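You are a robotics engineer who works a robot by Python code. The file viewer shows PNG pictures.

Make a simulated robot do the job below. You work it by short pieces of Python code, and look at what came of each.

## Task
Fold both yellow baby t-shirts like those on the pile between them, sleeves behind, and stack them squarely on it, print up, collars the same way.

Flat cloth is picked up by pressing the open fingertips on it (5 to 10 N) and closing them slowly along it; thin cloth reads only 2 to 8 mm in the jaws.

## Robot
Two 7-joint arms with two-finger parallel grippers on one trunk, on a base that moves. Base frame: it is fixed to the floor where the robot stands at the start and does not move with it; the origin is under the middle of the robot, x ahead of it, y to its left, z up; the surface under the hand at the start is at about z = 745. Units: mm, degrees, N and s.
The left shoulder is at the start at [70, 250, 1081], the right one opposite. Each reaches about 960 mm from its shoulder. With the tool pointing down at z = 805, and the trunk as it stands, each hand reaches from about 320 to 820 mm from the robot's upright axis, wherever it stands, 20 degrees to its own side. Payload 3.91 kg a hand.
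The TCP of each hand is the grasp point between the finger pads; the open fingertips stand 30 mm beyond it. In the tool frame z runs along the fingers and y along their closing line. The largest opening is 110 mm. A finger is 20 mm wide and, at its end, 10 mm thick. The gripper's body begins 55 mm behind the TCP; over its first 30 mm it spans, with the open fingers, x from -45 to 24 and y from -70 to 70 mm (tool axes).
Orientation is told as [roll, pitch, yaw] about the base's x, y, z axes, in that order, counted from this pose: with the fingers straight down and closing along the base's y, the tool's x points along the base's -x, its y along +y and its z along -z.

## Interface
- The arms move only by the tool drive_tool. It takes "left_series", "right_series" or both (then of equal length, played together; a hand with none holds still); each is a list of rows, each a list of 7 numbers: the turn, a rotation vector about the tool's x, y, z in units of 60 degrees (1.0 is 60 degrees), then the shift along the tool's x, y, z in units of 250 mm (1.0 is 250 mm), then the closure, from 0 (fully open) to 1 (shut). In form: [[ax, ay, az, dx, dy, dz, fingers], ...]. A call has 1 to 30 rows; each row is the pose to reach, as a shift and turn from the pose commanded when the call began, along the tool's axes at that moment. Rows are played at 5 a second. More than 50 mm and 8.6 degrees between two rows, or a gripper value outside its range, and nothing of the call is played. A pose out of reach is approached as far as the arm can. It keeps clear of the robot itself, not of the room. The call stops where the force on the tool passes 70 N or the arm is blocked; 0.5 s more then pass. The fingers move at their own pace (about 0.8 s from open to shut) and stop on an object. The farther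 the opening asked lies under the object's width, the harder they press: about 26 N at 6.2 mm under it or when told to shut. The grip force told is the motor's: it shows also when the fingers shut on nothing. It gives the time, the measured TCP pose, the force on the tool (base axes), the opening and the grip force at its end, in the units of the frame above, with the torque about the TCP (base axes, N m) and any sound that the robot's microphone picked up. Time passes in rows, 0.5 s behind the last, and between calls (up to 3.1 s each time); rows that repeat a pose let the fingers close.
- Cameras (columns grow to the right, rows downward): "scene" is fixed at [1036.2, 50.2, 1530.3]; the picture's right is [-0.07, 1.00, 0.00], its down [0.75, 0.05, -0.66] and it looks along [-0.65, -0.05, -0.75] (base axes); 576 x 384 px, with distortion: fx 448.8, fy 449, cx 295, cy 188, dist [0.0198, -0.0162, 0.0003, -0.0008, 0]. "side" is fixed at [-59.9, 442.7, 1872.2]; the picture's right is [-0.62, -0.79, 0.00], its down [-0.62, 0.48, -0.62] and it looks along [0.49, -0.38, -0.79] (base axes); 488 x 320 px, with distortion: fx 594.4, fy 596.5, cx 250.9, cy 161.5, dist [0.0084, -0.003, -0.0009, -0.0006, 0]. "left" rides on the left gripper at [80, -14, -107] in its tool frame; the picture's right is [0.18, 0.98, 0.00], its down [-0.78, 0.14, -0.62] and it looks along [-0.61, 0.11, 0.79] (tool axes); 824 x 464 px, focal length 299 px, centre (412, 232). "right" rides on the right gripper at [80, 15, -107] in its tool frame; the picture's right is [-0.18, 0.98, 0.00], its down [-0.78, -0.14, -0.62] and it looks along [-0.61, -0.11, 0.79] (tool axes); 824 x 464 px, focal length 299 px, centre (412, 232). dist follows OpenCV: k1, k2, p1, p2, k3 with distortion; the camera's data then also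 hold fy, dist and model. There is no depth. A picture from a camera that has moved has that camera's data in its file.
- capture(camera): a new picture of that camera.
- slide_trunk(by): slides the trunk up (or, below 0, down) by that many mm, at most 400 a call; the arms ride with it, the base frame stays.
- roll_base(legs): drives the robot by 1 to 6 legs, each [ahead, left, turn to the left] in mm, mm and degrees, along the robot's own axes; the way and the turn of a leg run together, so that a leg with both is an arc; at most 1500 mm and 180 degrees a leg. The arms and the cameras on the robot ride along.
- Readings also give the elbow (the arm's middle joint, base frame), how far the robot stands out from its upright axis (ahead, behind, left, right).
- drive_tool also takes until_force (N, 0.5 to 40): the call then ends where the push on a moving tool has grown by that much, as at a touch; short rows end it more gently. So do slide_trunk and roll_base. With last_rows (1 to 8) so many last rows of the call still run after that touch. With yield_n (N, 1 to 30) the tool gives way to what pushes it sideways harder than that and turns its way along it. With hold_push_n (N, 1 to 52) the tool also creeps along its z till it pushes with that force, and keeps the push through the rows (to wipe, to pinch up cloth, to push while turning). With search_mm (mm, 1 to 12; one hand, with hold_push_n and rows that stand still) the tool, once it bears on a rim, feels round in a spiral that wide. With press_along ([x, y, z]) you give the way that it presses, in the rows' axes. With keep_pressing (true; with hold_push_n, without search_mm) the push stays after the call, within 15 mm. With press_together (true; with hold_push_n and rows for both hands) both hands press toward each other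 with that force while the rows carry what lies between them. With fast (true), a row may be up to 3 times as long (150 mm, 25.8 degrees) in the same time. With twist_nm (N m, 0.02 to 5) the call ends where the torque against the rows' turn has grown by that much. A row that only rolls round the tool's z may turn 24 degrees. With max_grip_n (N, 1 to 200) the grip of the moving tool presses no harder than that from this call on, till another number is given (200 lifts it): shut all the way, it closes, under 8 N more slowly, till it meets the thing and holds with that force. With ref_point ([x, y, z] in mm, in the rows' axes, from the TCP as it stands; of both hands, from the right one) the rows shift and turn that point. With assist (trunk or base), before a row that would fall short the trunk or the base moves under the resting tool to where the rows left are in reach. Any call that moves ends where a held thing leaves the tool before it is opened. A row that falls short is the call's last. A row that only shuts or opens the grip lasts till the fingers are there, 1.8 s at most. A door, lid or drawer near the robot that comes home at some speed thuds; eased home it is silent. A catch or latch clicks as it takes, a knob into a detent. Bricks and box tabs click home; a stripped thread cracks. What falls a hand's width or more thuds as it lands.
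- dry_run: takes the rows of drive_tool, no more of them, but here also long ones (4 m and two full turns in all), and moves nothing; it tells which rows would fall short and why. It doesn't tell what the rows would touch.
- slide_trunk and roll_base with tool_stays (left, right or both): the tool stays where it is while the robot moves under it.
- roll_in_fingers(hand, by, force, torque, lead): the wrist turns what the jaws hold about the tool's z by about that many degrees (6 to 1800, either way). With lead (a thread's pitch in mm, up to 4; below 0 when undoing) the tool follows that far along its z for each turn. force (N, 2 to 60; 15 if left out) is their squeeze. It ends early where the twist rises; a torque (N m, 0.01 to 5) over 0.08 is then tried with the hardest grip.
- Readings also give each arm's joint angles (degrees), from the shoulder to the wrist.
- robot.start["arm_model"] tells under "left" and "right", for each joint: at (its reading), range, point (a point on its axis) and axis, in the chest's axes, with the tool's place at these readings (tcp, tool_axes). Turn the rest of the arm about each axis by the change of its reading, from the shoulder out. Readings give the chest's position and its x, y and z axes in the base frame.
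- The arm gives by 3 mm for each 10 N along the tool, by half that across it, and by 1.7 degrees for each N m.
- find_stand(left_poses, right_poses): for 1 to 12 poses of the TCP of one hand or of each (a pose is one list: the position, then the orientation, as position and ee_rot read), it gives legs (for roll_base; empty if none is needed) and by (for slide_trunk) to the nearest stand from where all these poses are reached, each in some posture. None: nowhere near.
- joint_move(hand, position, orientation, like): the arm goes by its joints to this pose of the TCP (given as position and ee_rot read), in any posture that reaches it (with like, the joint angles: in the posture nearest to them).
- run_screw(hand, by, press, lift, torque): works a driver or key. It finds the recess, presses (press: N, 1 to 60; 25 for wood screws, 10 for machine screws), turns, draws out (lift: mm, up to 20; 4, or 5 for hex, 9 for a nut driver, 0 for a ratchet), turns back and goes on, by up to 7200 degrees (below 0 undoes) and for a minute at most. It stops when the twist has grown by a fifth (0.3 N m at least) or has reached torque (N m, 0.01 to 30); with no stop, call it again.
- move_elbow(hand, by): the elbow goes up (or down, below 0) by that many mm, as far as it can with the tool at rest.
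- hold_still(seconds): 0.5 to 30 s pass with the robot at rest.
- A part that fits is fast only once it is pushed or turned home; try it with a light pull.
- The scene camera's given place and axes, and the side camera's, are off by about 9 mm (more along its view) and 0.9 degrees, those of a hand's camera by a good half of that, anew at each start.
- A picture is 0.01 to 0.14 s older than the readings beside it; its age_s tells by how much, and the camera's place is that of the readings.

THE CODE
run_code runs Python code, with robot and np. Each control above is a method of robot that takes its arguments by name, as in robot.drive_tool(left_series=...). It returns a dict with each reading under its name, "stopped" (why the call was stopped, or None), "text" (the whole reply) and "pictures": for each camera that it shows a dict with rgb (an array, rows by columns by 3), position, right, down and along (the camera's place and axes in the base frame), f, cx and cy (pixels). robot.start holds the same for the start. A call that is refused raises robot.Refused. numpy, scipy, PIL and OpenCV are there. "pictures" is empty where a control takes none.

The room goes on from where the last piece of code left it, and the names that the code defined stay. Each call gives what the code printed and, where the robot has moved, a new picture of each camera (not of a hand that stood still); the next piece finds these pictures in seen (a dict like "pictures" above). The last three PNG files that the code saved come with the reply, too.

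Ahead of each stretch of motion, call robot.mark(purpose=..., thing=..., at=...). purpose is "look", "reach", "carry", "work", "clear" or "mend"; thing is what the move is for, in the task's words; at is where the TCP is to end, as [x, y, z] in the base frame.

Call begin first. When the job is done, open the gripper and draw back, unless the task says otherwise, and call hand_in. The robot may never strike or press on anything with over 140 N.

Request:
begin()

```text
The code runs in /workdir/runs/start0.
time_s: 0.0
left_position: [591.4, 353.4, 1026.9]
left_ee_rot: [-0.2, 0.6, 0.0]
left_contact_force: [0.0, 0.0, 0.0]
left_moment: [0.0, 0.0, 0.0]
left_finger_gap: 110.0
left_gripper_force: 0.2
left_joint angles: [110.8, 56.2, -98.0, 95.8, 102.7, -98.3, 39.7]
left_elbow: [294.1, 571.0, 1163.1]
right_position: [601.8, -94.7, 1048.2]
right_ee_rot: [-0.2, 0.2, 0.0]
right_contact_force: [0.0, 0.0, 0.0]
right_moment: [0.0, 0.0, 0.0]
right_finger_gap: 110.0
right_gripper_force: 0.0
right_joint angles: [106.3, 27.2, -89.2, 90.2, -75.5, 98.3, -115.9]
right_elbow: [419.8, -415.0, 1183.8]
trunk travel left (down, up): [-516.0, 424.0]
robot x, y, heading: [-0.4, 1.2, -0.1]
stands out: [650.0, 290.0, 650.0, 480.0]
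chest position: [4.6, 1.0, 1080.7]
chest axes: [[1.0, 0.0, -0.0042], [0.0, 1.0, -0.0009], [0.0042, 0.0009, 1.0]]
at 0 s; pictures: scene, right, left, side
```

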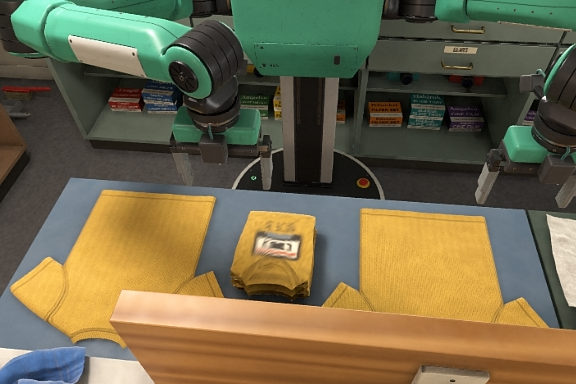

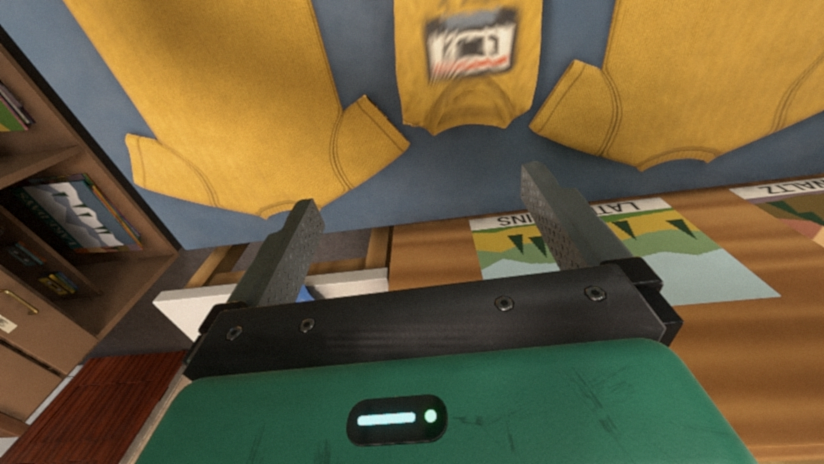

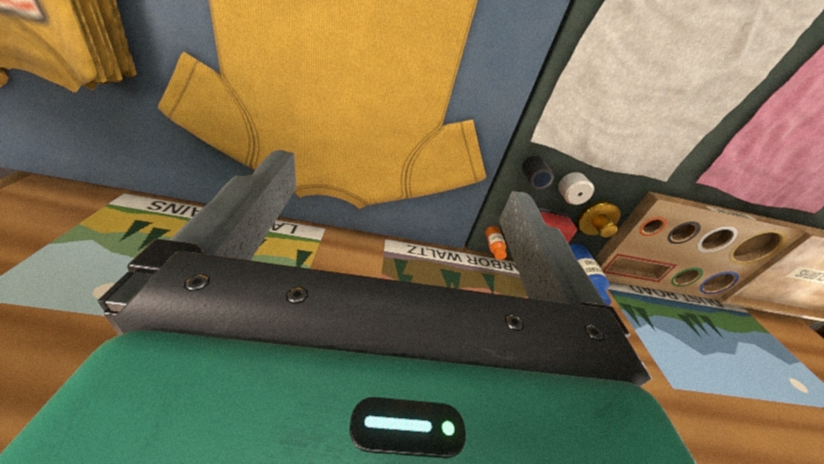

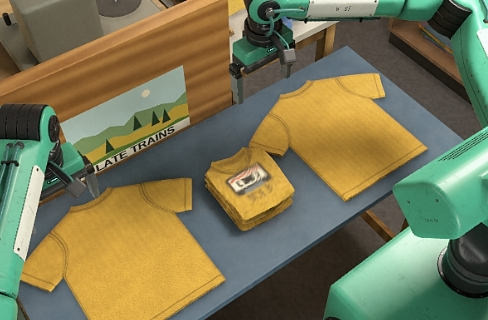

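```python
import numpy as np, cv2
from PIL import Image
print(robot.start.keys())
for k,v in robot.start['pictures'].items():
    print(k, {a:(b if a!='rgb' else b.shape) for a,b in v.items()})
print(robot.start['arm_model'])
P0=robot.start['pictures']
for k in ['scene','side']:
    im=P0[k]['rgb']
    Image.fromarray(im).resize((im.shape[1]*3,im.shape[0]*3),Image.LANCZOS).save(f'{k}_big.png')
```

```text
dict_keys(['stopped', 'text', 'time_s', 'left_position', 'left_ee_rot', 'left_contact_force', 'left_moment', 'left_finger_gap', 'left_gripper_force', 'left_joint angles', 'left_elbow', 'right_position', 'right_ee_rot', 'right_contact_force', 'right_moment', 'right_finger_gap', 'right_gripper_force', 'right_joint angles', 'right_elbow', 'trunk travel left (down, up)', 'robot x, y, heading', 'stands out', 'chest position', 'chest axes', 'pictures', 'arm_model'])
scene {'position': array([1036.2,   50.2, 1530.3]), 'right': array([-0.0706,  0.9975,  0.    ]), 'down': array([ 0.7531,  0.0533, -0.6558]), 'along': array([-0.6542, -0.0463, -0.7549]), 'f': 448.8, 'cx': 295.0, 'cy': 188.0, 'fy': 449.0, 'dist': array([ 0.0198, -0.0162,  0.0003, -0.0008,  0.    ]), 'model': 'radial', 'age_s': 0.038, 'rgb': (384, 576, 3)}
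right {'position': array([ 522.3,  -80.2, 1155.3]), 'right': array([ 0.1793,  0.9838, -0.0053]), 'down': array([ 0.7779, -0.1385,  0.6129]), 'along': array([ 0.6023, -0.114 , -0.7901]), 'f': 299.0, 'cx': 412.0, 'cy': 232.0, 'age_s': 0.045, 'rgb': (464, 824, 3)}
left {'position': array([ 512.9,  338.6, 1134. ]), 'right': array([-0.1769,  0.9842, -0.0015]), 'down': array([0.7819, 0.1414, 0.6071]), 'along': array([ 0.5977,  0.1062, -0.7947]), 'f': 299.0, 'cx': 412.0, 'cy': 232.0, 'age_s': 0.054, 'rgb': (464, 824, 3)}
side {'position': array([ -59.9,  442.7, 1872.2]), 'right': array([-0.6155, -0.7882,  0.    ]), 'down': array([-0.6205,  0.4846, -0.6166]), 'along': array([ 0.486 , -0.3795, -0.7873]), 'f': 594.4, 'cx': 250.9, 'cy': 161.5, 'fy': 596.5, 'dist': array([ 0.0084, -0.003 , -0.0009, -0.0006,  0.    ]), 'model': 'radial', 'age_s': 0.055, 'rgb': (320, 488, 3)}
{'left': {'at': [110.82, 56.21, -98.03, 95.84, 102.73, -98.28, 39.72], 'range': [[-66.0, 170.0], [-23.0, 147.0], [-147.0, 147.0], [2.0, 144.0], [-164.0, 164.0], [-115.0, 115.0], [-172.0, 172.0]], 'point': [[65.5, 173.4, 0.8], [65.5, 249.0, 0.8], [127.8, 348.7, 24.9], [289.5, 570.4, 84.4], [391.6, 510.9, 105.7], [583.1, 351.7, 141.8], [583.0, 351.7, 86.8]], 'axis': [[0.0, -1.0, -0.0009], [-0.3593, -0.0008, 0.9332], [-0.519, -0.8309, -0.2006], [0.2475, 0.0785, -0.9657], [-0.7611, 0.6326, -0.1436], [-0.6394, -0.7689, 0.0017], [0.0014, 0.0011, 1.0]], 'slides': [False, False, False, False, False, False, False], 'tcp': [582.8, 351.5, -48.2], 'tool_axes': [[-1.0, 0.0005, 0.0014], [0.0005, 1.0, -0.0011], [-0.0014, -0.0011, -1.0]]}, 'right': {'at': [106.3, 27.24, -89.22, 90.16, -75.49, 98.26, -115.94], 'range': [[-66.0, 170.0], [-23.0, 147.0], [-147.0, 147.0], [2.0, 144.0], [-164.0, 164.0], [-115.0, 115.0], [-172.0, 172.0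]], 'point': [[65.5, -175.4, 0.5], [65.5, -251.0, 0.4], [167.8, -305.9, 30.7], [415.1, -416.3, 104.4], [483.4, -320.0, 126.4], [592.2, -96.1, 162.5], [592.4, -96.2, 107.5]], 'axis': [[0.0, -1.0, -0.0009], [0.2847, 0.0009, -0.9586], [0.8523, -0.4579, 0.2527], [-0.2906, -0.013, 0.9567], [0.4324, 0.8902, 0.1434], [-0.8992, 0.4376, -0.0054], [0.0047, -0.0025, -1.0]], 'slides': [False, False, False, False, False, False, False], 'tcp': [593.1, -96.6, -27.5], 'tool_axes': [[-1.0, 0.0002, -0.0047], [0.0002, 1.0, -0.0025], [0.0047, -0.0025, -1.0]]}}
at 0 s; pictures: scene_big.png, side_big.png
```

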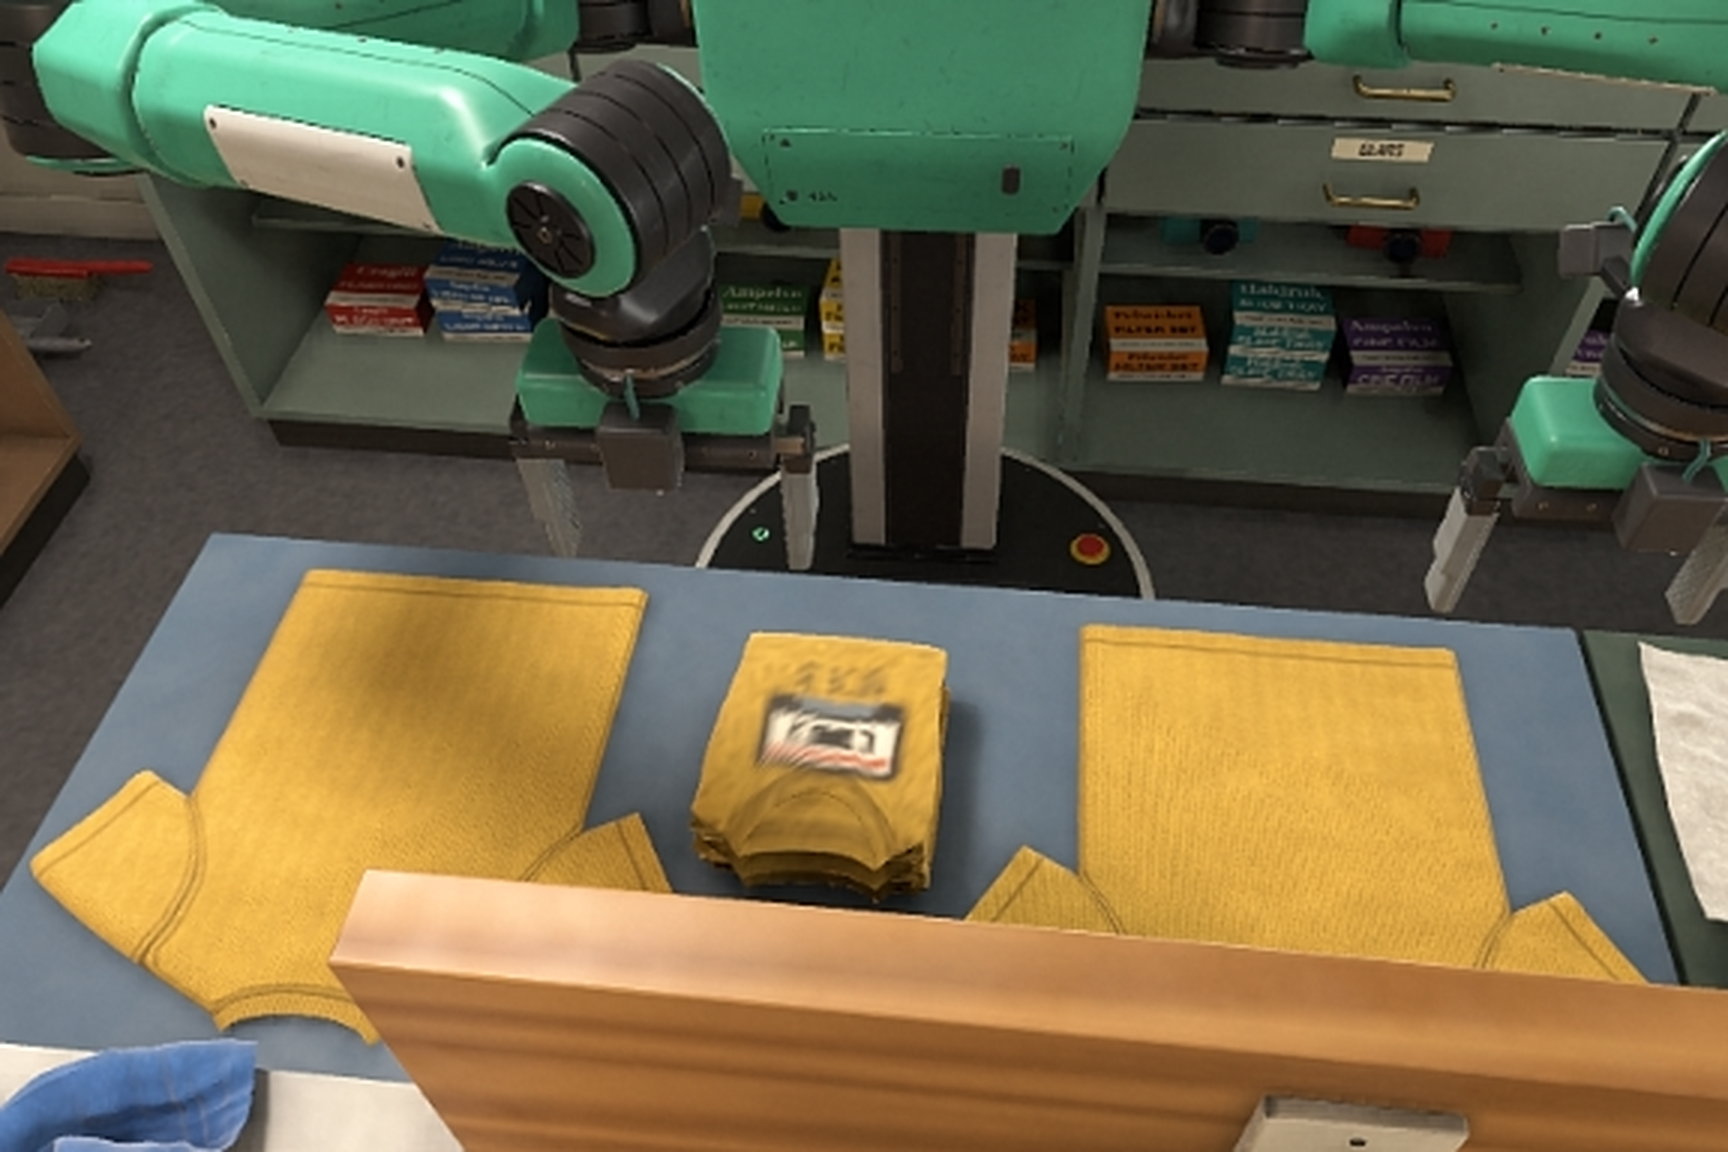

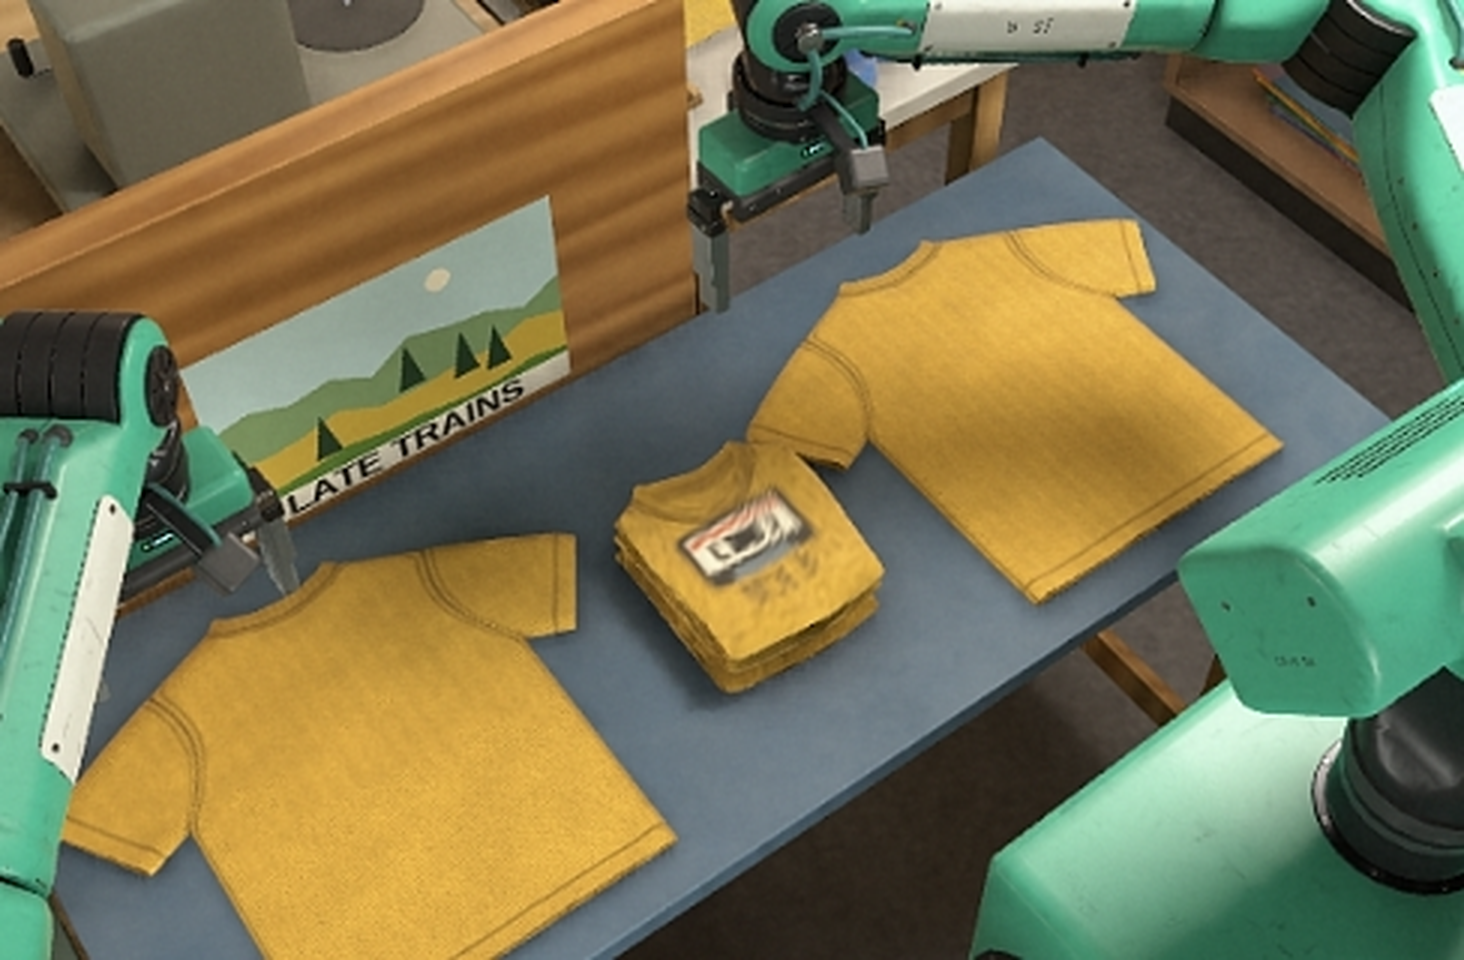

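```python
def proj(c,P):
    P=np.asarray(P,float); d=P-np.array(c['position'])
    x=d@np.array(c['right']); y=d@np.array(c['down']); z=d@np.array(c['along'])
    x=x/z;y=y/z
    if 'dist' in c and c['dist'] is not None:
        k1,k2,p1,p2,k3=c['dist']; r2=x*x+y*y
        rad=1+k1*r2+k2*r2*r2+k3*r2**3
        x,y=x*rad+2*p1*x*y+p2*(r2+2*x*x), y*rad+p1*(r2+2*y*y)+2*p2*x*y
    u=c['f']*x+c['cx']; v=c.get('fy',c['f'])*y+c['cy']
    u=np.where(z>0,u,-1e4)
    return np.stack([u,v],-1)
def ray(c,u,v):
    K=np.array([[c['f'],0,c['cx']],[0,c.get('fy',c['f']),c['cy']],[0,0,1.]])
    if 'dist' in c and c['dist'] is not None:
        x,y=cv2.undistortPoints(np.array([[[u,v]]],float),K,np.array(c['dist'],float))[0,0]
    else: x,y=(u-c['cx'])/c['f'],(v-c['cy'])/c['f']
    d=x*np.array(c['right'])+y*np.array(c['down'])+np.array(c['along'])
    return np.array(c['position'],float), d/np.linalg.norm(d)
def hit(c,u,v,z=745):
    o,d=ray(c,u,v); return o+d*(z-o[2])/d[2]
def tri(obs):
    A=np.zeros((3,3));b=np.zeros(3)
    for c,u,v in obs:
        o,d=ray(c,u,v); M=np.eye(3)-np.outer(d,d); A+=M;b+=M@o
    p=np.linalg.solve(A,b)
    return p,[float(np.linalg.norm((np.eye(3)-np.outer(d,d))@(p-o))) for o,d in [ray(*o) for o in obs]]
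def ortho(c,z=745,xr=(250,850),yr=(-650,700),s=1.2,grid=50,name=None):
    # picture up = +x, left = +y
    H=int((xr[1]-xr[0])*s);W=int((yr[1]-yr[0])*s)
    X=xr[1]-np.arange(H)/s; Y=yr[1]-np.arange(W)/s
    XX,YY=np.meshgrid(X,Y,indexing='ij')
    uv=proj(c,np.stack([XX,YY,np.full_like(XX,z)],-1)).astype(np.float32)
    im=cv2.remap(np.ascontiguousarray(c['rgb']),uv[...,0],uv[...,1],cv2.INTER_CUBIC)
    if grid:
        ov=im.copy()
        for x in range(int(np.ceil(xr[0]/grid)*grid),int(xr[1]),grid):
            r=int(round((xr[1]-x)*s)); cv2.line(ov,(0,r),(W,r),(255,255,255),1)
        for y in range(int(np.ceil(yr[0]/grid)*grid),int(yr[1]),grid):
            cc=int(round((yr[1]-y)*s)); cv2.line(ov,(cc,0),(cc,H),(255,255,255),1)
        im=cv2.addWeighted(im,0.75,ov,0.25,0)
        for x in range(int(np.ceil(xr[0]/grid)*grid),int(xr[1]),grid):
            r=int(round((xr[1]-x)*s)); cv2.putText(im,str(x),(2,r-2),0,0.4,(255,255,255),1)
        for y in range(int(np.ceil(yr[0]/grid)*grid),int(yr[1]),grid):
            cc=int(round((yr[1]-y)*s)); cv2.putText(im,str(y),(cc+2,12),0,0.4,(255,255,255),1)
    if name: Image.fromarray(im).save(name)
    return im
ortho(P0['scene'],name='o_scene.png');ortho(P0['side'],name='o_side.png')
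a=ortho(P0['right']);b=ortho(P0['left'])
Image.fromarray(np.vstack([a,b])).save('o_hands.png')
```

```text
at 0 s; pictures: o_scene.png, o_side.png, o_hands.png
```

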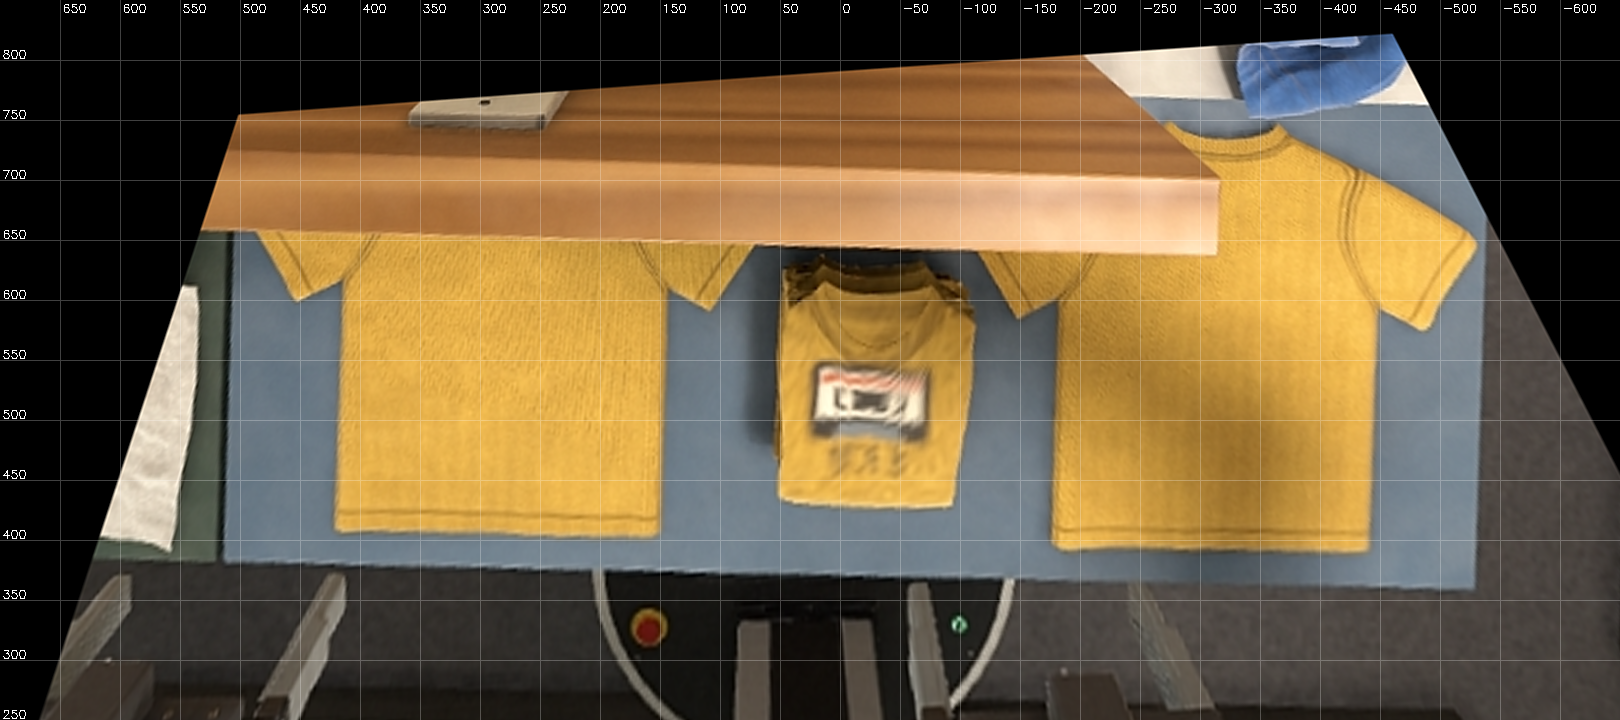

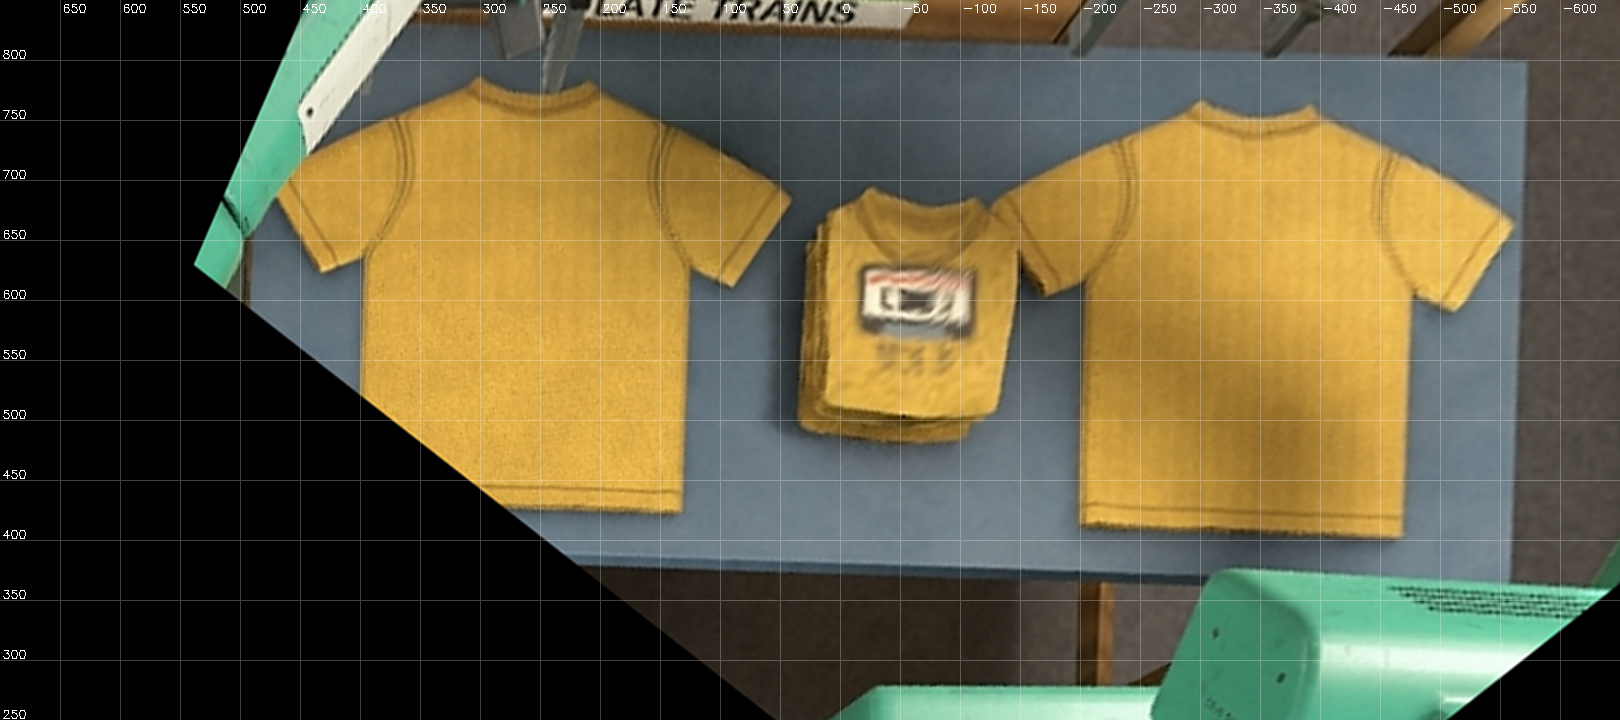

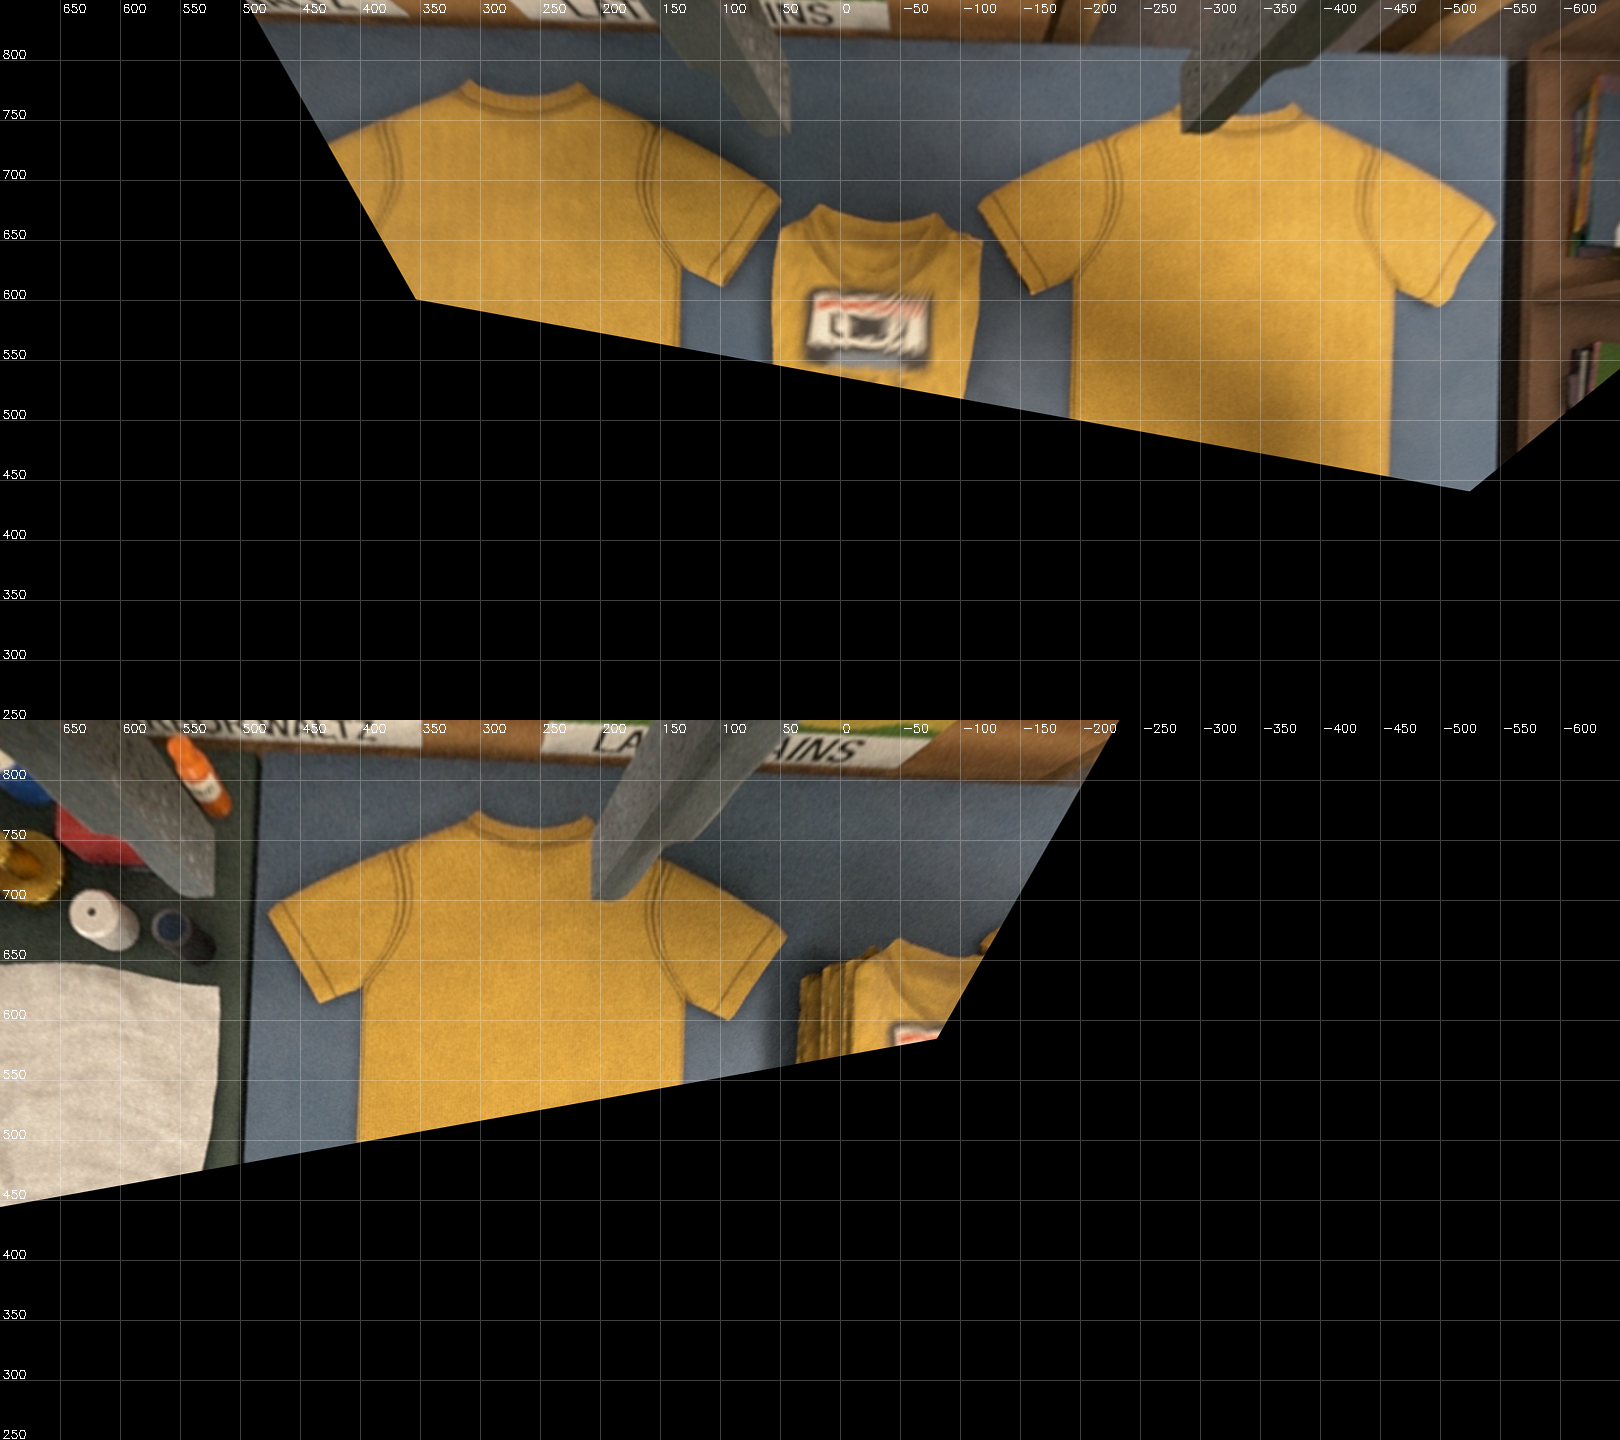

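```python
def crop(c,u0,v0,u1,v1,s=8,name=None,step=10):
    im=c['rgb'] if isinstance(c,dict) else c
    sub=Image.fromarray(np.ascontiguousarray(im[v0:v1,u0:u1])).resize(((u1-u0)*s,(v1-v0)*s),Image.BICUBIC)
    a=np.array(sub)
    if step:
        for u in range((u0//step+1)*step,u1,step):
            x=int((u-u0+0.5)*s); cv2.line(a,(x,0),(x,8),(255,255,255),1); cv2.putText(a,str(u),(x-10,20),0,0.35,(255,255,255),1)
        for v in range((v0//step+1)*step,v1,step):
            y=int((v-v0+0.5)*s); cv2.line(a,(0,y),(8,y),(255,255,255),1); cv2.putText(a,str(v),(10,y+4),0,0.35,(255,255,255),1)
    if name: Image.fromarray(a).save(name)
    return a
crop(P0['scene'],215,195,335,315,8,'c1.png');crop(P0['side'],190,130,310,245,8,'c2.png')
a=crop(P0['left'],0,0,160,140,5);b=crop(P0['right'],385,0,555,140,5)
Image.fromarray(np.hstack([a,b])).save('c3.png')
```

```text
at 0 s; pictures: c1.png, c2.png, c3.png
```

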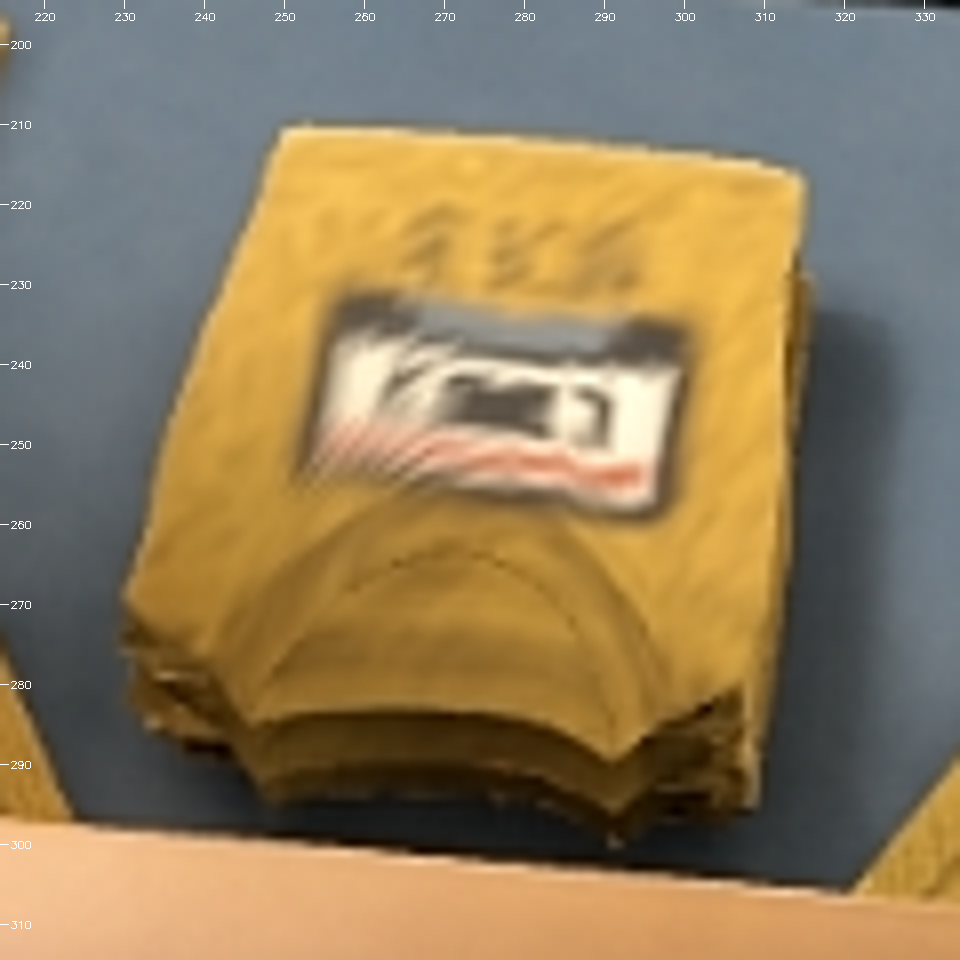

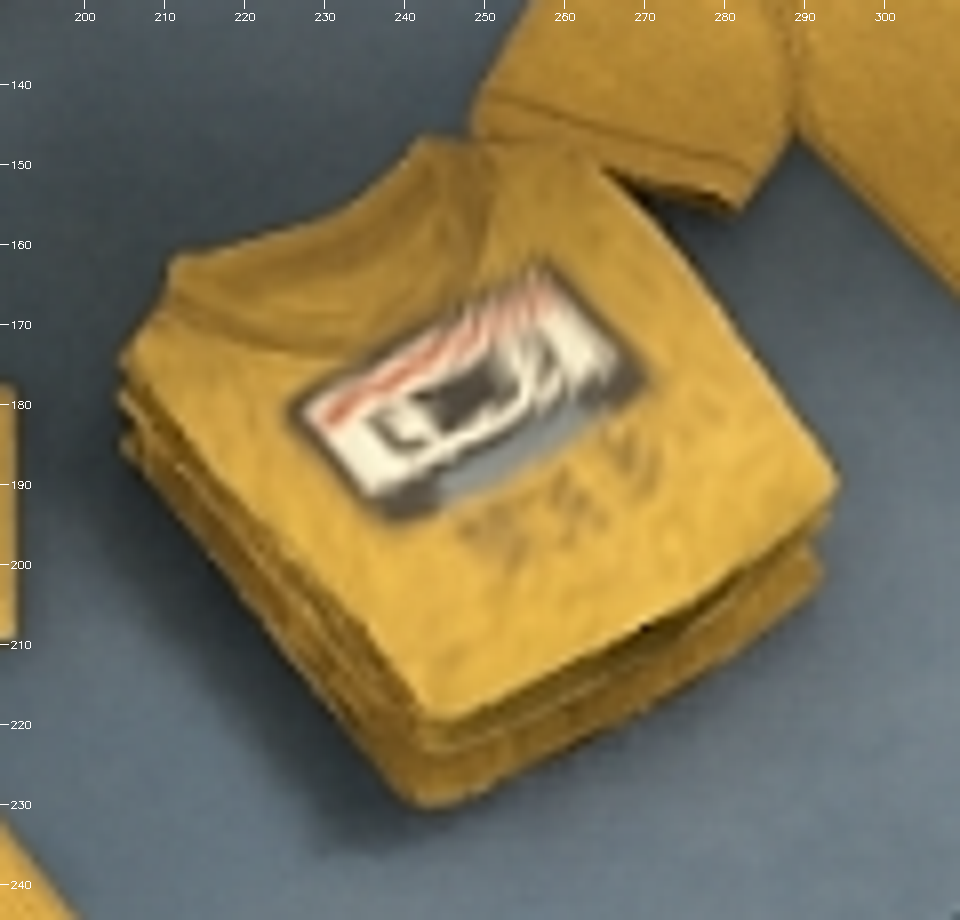

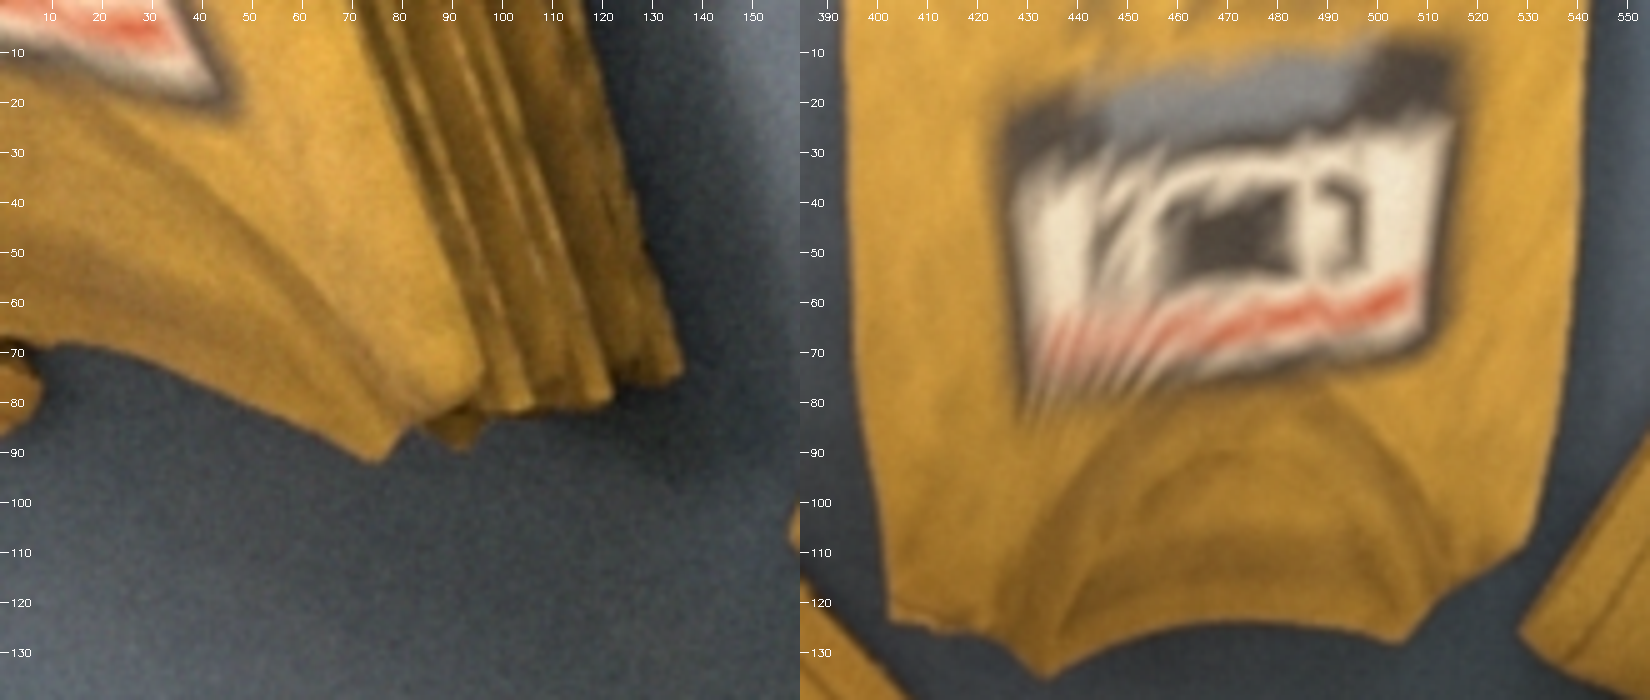

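```python
from scipy.optimize import least_squares
from scipy.spatial.transform import Rotation as Rot
oc={'scene':dict(LhemL=(335,530),LhemR=(659,537),LarmL=(344,281),LarmR=(667,291),LlowL=(297,300),LlowR=(710,310),RhemL=(1052,548),RhemR=(1369,552),RarmL=(1058,301),RlowL=(1018,318),RarmR=(1379,309),RlowR=(1425,330),RtipR=(1477,243),RcolR=(1281,124),RcolL=(1168,122)),
'side':dict(LhemR=(682,514),LarmR=(690,267),LlowR=(732,287),LtipR=(792,200),LcolR=(592,82),LcolL=(479,77),LlowL=(322,272),LarmL=(366,256),RhemL=(1080,528),RhemR=(1402,538),RarmL=(1086,281),RlowL=(1043,296),RcolL=(1200,101),RcolR=(1312,105),RtipR=(1515,226),RlowR=(1456,312),RarmR=(1412,290),TfarR=(1528,62)),
'right':dict(LcolL=(469,79),LcolR=(582,83),LtipR=(781,201),LlowR=(722,287),LarmR=(681,267),RtipL=(978,207),RlowL=(1031,294),RarmL=(1073,279),RcolR=(1295,102),RtipR=(1496,222),RlowR=(1440,307),RarmR=(1395,287),TfarR=(1508,58)),
'left':dict(LtipL=(268,192),LlowL=(319,283),LarmL=(363,268),LcolL=(479,90),LcolR=(587,96),LtipR=(787,217),LlowR=(729,301),LarmR=(685,280))}
obs=[]
for k,d in oc.items():
    for n,(c,r) in d.items():
        obs.append((k,n,proj(P0[k],[850-r/1.2,700-c/1.2,745])))
pile={'PcolL':dict(scene=(291,289.5),side=(211,161.5),left=(74.5,92),right=(504,128)),
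'PcolR':dict(scene=(246,285),side=(242.5,146.5),right=(433.5,135.5)),
'PshL':dict(scene=(307,280),side=(205,174),left=(96,76),right=(530,108)),
'PshR':dict(scene=(230,270),right=(402.5,123)),
'PnL':dict(scene=(315,216.5),side=(243.5,219)),
'PnR':dict(scene=(250,210.5),side=(294,190)),
'Pprint':dict(scene=(297,259),side=(225.5,180),left=(47,23),right=(513,70))}
for n,d in pile.items():
    for k,uv in d.items(): obs.append((k,n,np.array(uv,float)))
names=sorted({o[1] for o in obs}); cams=['scene','side','left','right']
def adj(c,p):
    R=Rot.from_rotvec(np.radians(p[3:6])).as_matrix(); d=dict(c)
    d['position']=np.array(c['position'])+p[:3]
    for a in ['right','down','along']: d[a]=R@np.array(c[a])
    return d
x0=[np.zeros(24),[747.]]
for n in names:
    o=[o for o in obs if o[1]==n][0]
    x0.append(hit(P0[o[0]],*o[2],z=790 if n[0]=='P' else 745))
x0=np.concatenate(x0)
def res(x):
    r=[];C={k:adj(P0[k],x[6*i:6*i+6]) for i,k in enumerate(cams)}
    pts={n:x[25+3*i:28+3*i] for i,n in enumerate(names)}
    for k,n,uv in obs: r+=list((proj(C[k],pts[n])-uv)/(0.7 if n[0]!='P' else 1.2))
    for i,k in enumerate(cams):
        s=1 if i<2 else 0.55
        r+=list(x[6*i:6*i+3]/(6*s))+list(x[6*i+3:6*i+6]/(0.55*s))
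    for n in names:
        if n[0]!='P': r.append((pts[n][2]-x[24]+(2 if n[0]=='T' else 0))/1.0)
    r.append((x[24]-747)/4)
    return np.array(r)
sol=least_squares(res,x0); x=sol.x
print(sol.cost,len(sol.fun),x[24]);print(np.round(x[:24].reshape(4,6),2))
PT={n:x[25+3*i:28+3*i] for i,n in enumerate(names)}
for n in names: print(n,np.round(PT[n],1))
CAL={k:x[6*i:6*i+6] for i,k in enumerate(cams)}
```

```text
16.71667542450537 196 746.9694982529037
[[ 7.03 -3.18  1.86 -0.65 -0.35  0.01]
 [ 0.98 -1.65 -6.71  0.16  0.08  0.19]
 [ 3.04  1.53  0.26 -0.05 -0.16  0.43]
 [-5.46 -0.07  1.23 -0.08  0.15 -0.21]]
LarmL [630.2 399.1 746.7]
LarmR [621.9 131.5 746.6]
LcolL [777.9 305.2 747.4]
LcolR [775.  213.3 746.3]
LhemL [426.4 404.8 747. ]
LhemR [418.  137.7 746.9]
LlowL [616.8 435.7 747.3]
LlowR [604.6  96.1 747.5]
LtipL [692.5 478.8 747. ]
LtipR [675.5  47.4 747.2]
PcolL [655.1   3.7 795.9]
PcolR [649.4 -80.5 793.3]
PnL [487.5  39.5 797. ]
PnR [479.6 -95.1 795.6]
Pprint [592.7  11.5 799.6]
PshL [635.2  32.6 796.3]
PshR [ 625.2 -113.7  801.9]
RarmL [ 610.5 -194.7  746.9]
RarmR [ 602.9 -463.1  747. ]
RcolL [ 759.2 -286.9  746.9]
RcolR [ 757.2 -380.9  746.7]
RhemL [ 406.5 -189.4  747.1]
RhemR [ 399.5 -455.1  746.8]
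RlowL [ 597.9 -159.9  747.1]
RlowR [ 586.  -500.7  747. ]
RtipL [ 670.4 -116.1  747. ]
RtipR [ 656.6 -547.1  746.9]
TfarR [ 793.9 -559.6  744.9]
at 0 s; pictures: none, as the robot has not moved
```

```python
C0={k:adj(P0[k],CAL[k]) for k in cams}
ims=[ortho(C0[k],z=797,xr=(440,700),yr=(-160,90),s=2.2,grid=20) for k in ['scene','side','right']]
Image.fromarray(np.hstack(ims)).save('c1.png')
a=ortho(C0['side'],z=747,xr=(350,870),yr=(-600,600),s=1.3);b=ortho(C0['right'],z=747,xr=(350,870),yr=(-600,600),s=1.3)
Image.fromarray(np.vstack([a,b])).save('c2.png')
# wall top corner
print(tri([(C0['scene'],122.3,290.3),(C0['side'],228.5,-5)]))
for z in (1050,1100,1150,1200): print(z,hit(C0['scene'],122.3,290.3,z),hit(C0['scene'],575,329,z),hit(C0['side'],0,82,z),hit(C0['side'],180,0,z))
# pile bottom
for uv in [(243,230.5),(292,202),(204.5,185)]: print(hit(C0['side'],*uv,750))
for uv in [(291,300),(248,294.5),(309,295),(232,285),(316,229)]: print(hit(C0['scene'],*uv,756))
print(hit(C0['left'],136,74,750))
```

```text
(array([ 813.90471231, -171.62231537, 1075.21670482]), [2.166312236606764, 2.1663122366069487])
1050 [ 802.17927901 -181.20010109 1050.        ] [ 815.81840452  334.99650109 1050.        ] [ 895.15984211  317.2533133  1050.        ] [ 893.78809646  -99.12679852 1050.        ]
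1100 [ 827.17628694 -157.53364588 1100.        ] [ 839.40103786  305.13347202 1100.        ] [ 836.66223186  324.84384658 1100.        ] [ 835.37459215  -66.0067248  1100.        ]
1150 [ 852.17329487 -133.86719068 1150.        ] [ 862.98367121  275.27044295 1150.        ] [ 778.16462162  332.43437987 1150.        ] [ 776.96108783  -32.88665109 1150.        ]
1200 [ 877.1703028  -110.20073547 1200.        ] [ 886.56630456  245.40741388 1200.        ] [ 719.66701137  340.02491316 1200.        ] [7.18547584e+02 2.33422630e-01 1.20000000e+03]
[488.73891896  40.0393263  750.        ]
[480.14162455 -92.61613173 750.        ]
[640.03199909  36.40558737 750.        ]
[655.02682939   2.79325196 756.        ]
[648.97493592 -79.38476917 756.        ]
[642.62374178  35.96842175 756.        ]
[ 631.07726732 -112.93625272  756.        ]
[489.50569753  43.02634644 756.        ]
[639.43498408  37.816856   750.        ]
at 0 s; pictures: c1.png, c2.png
```

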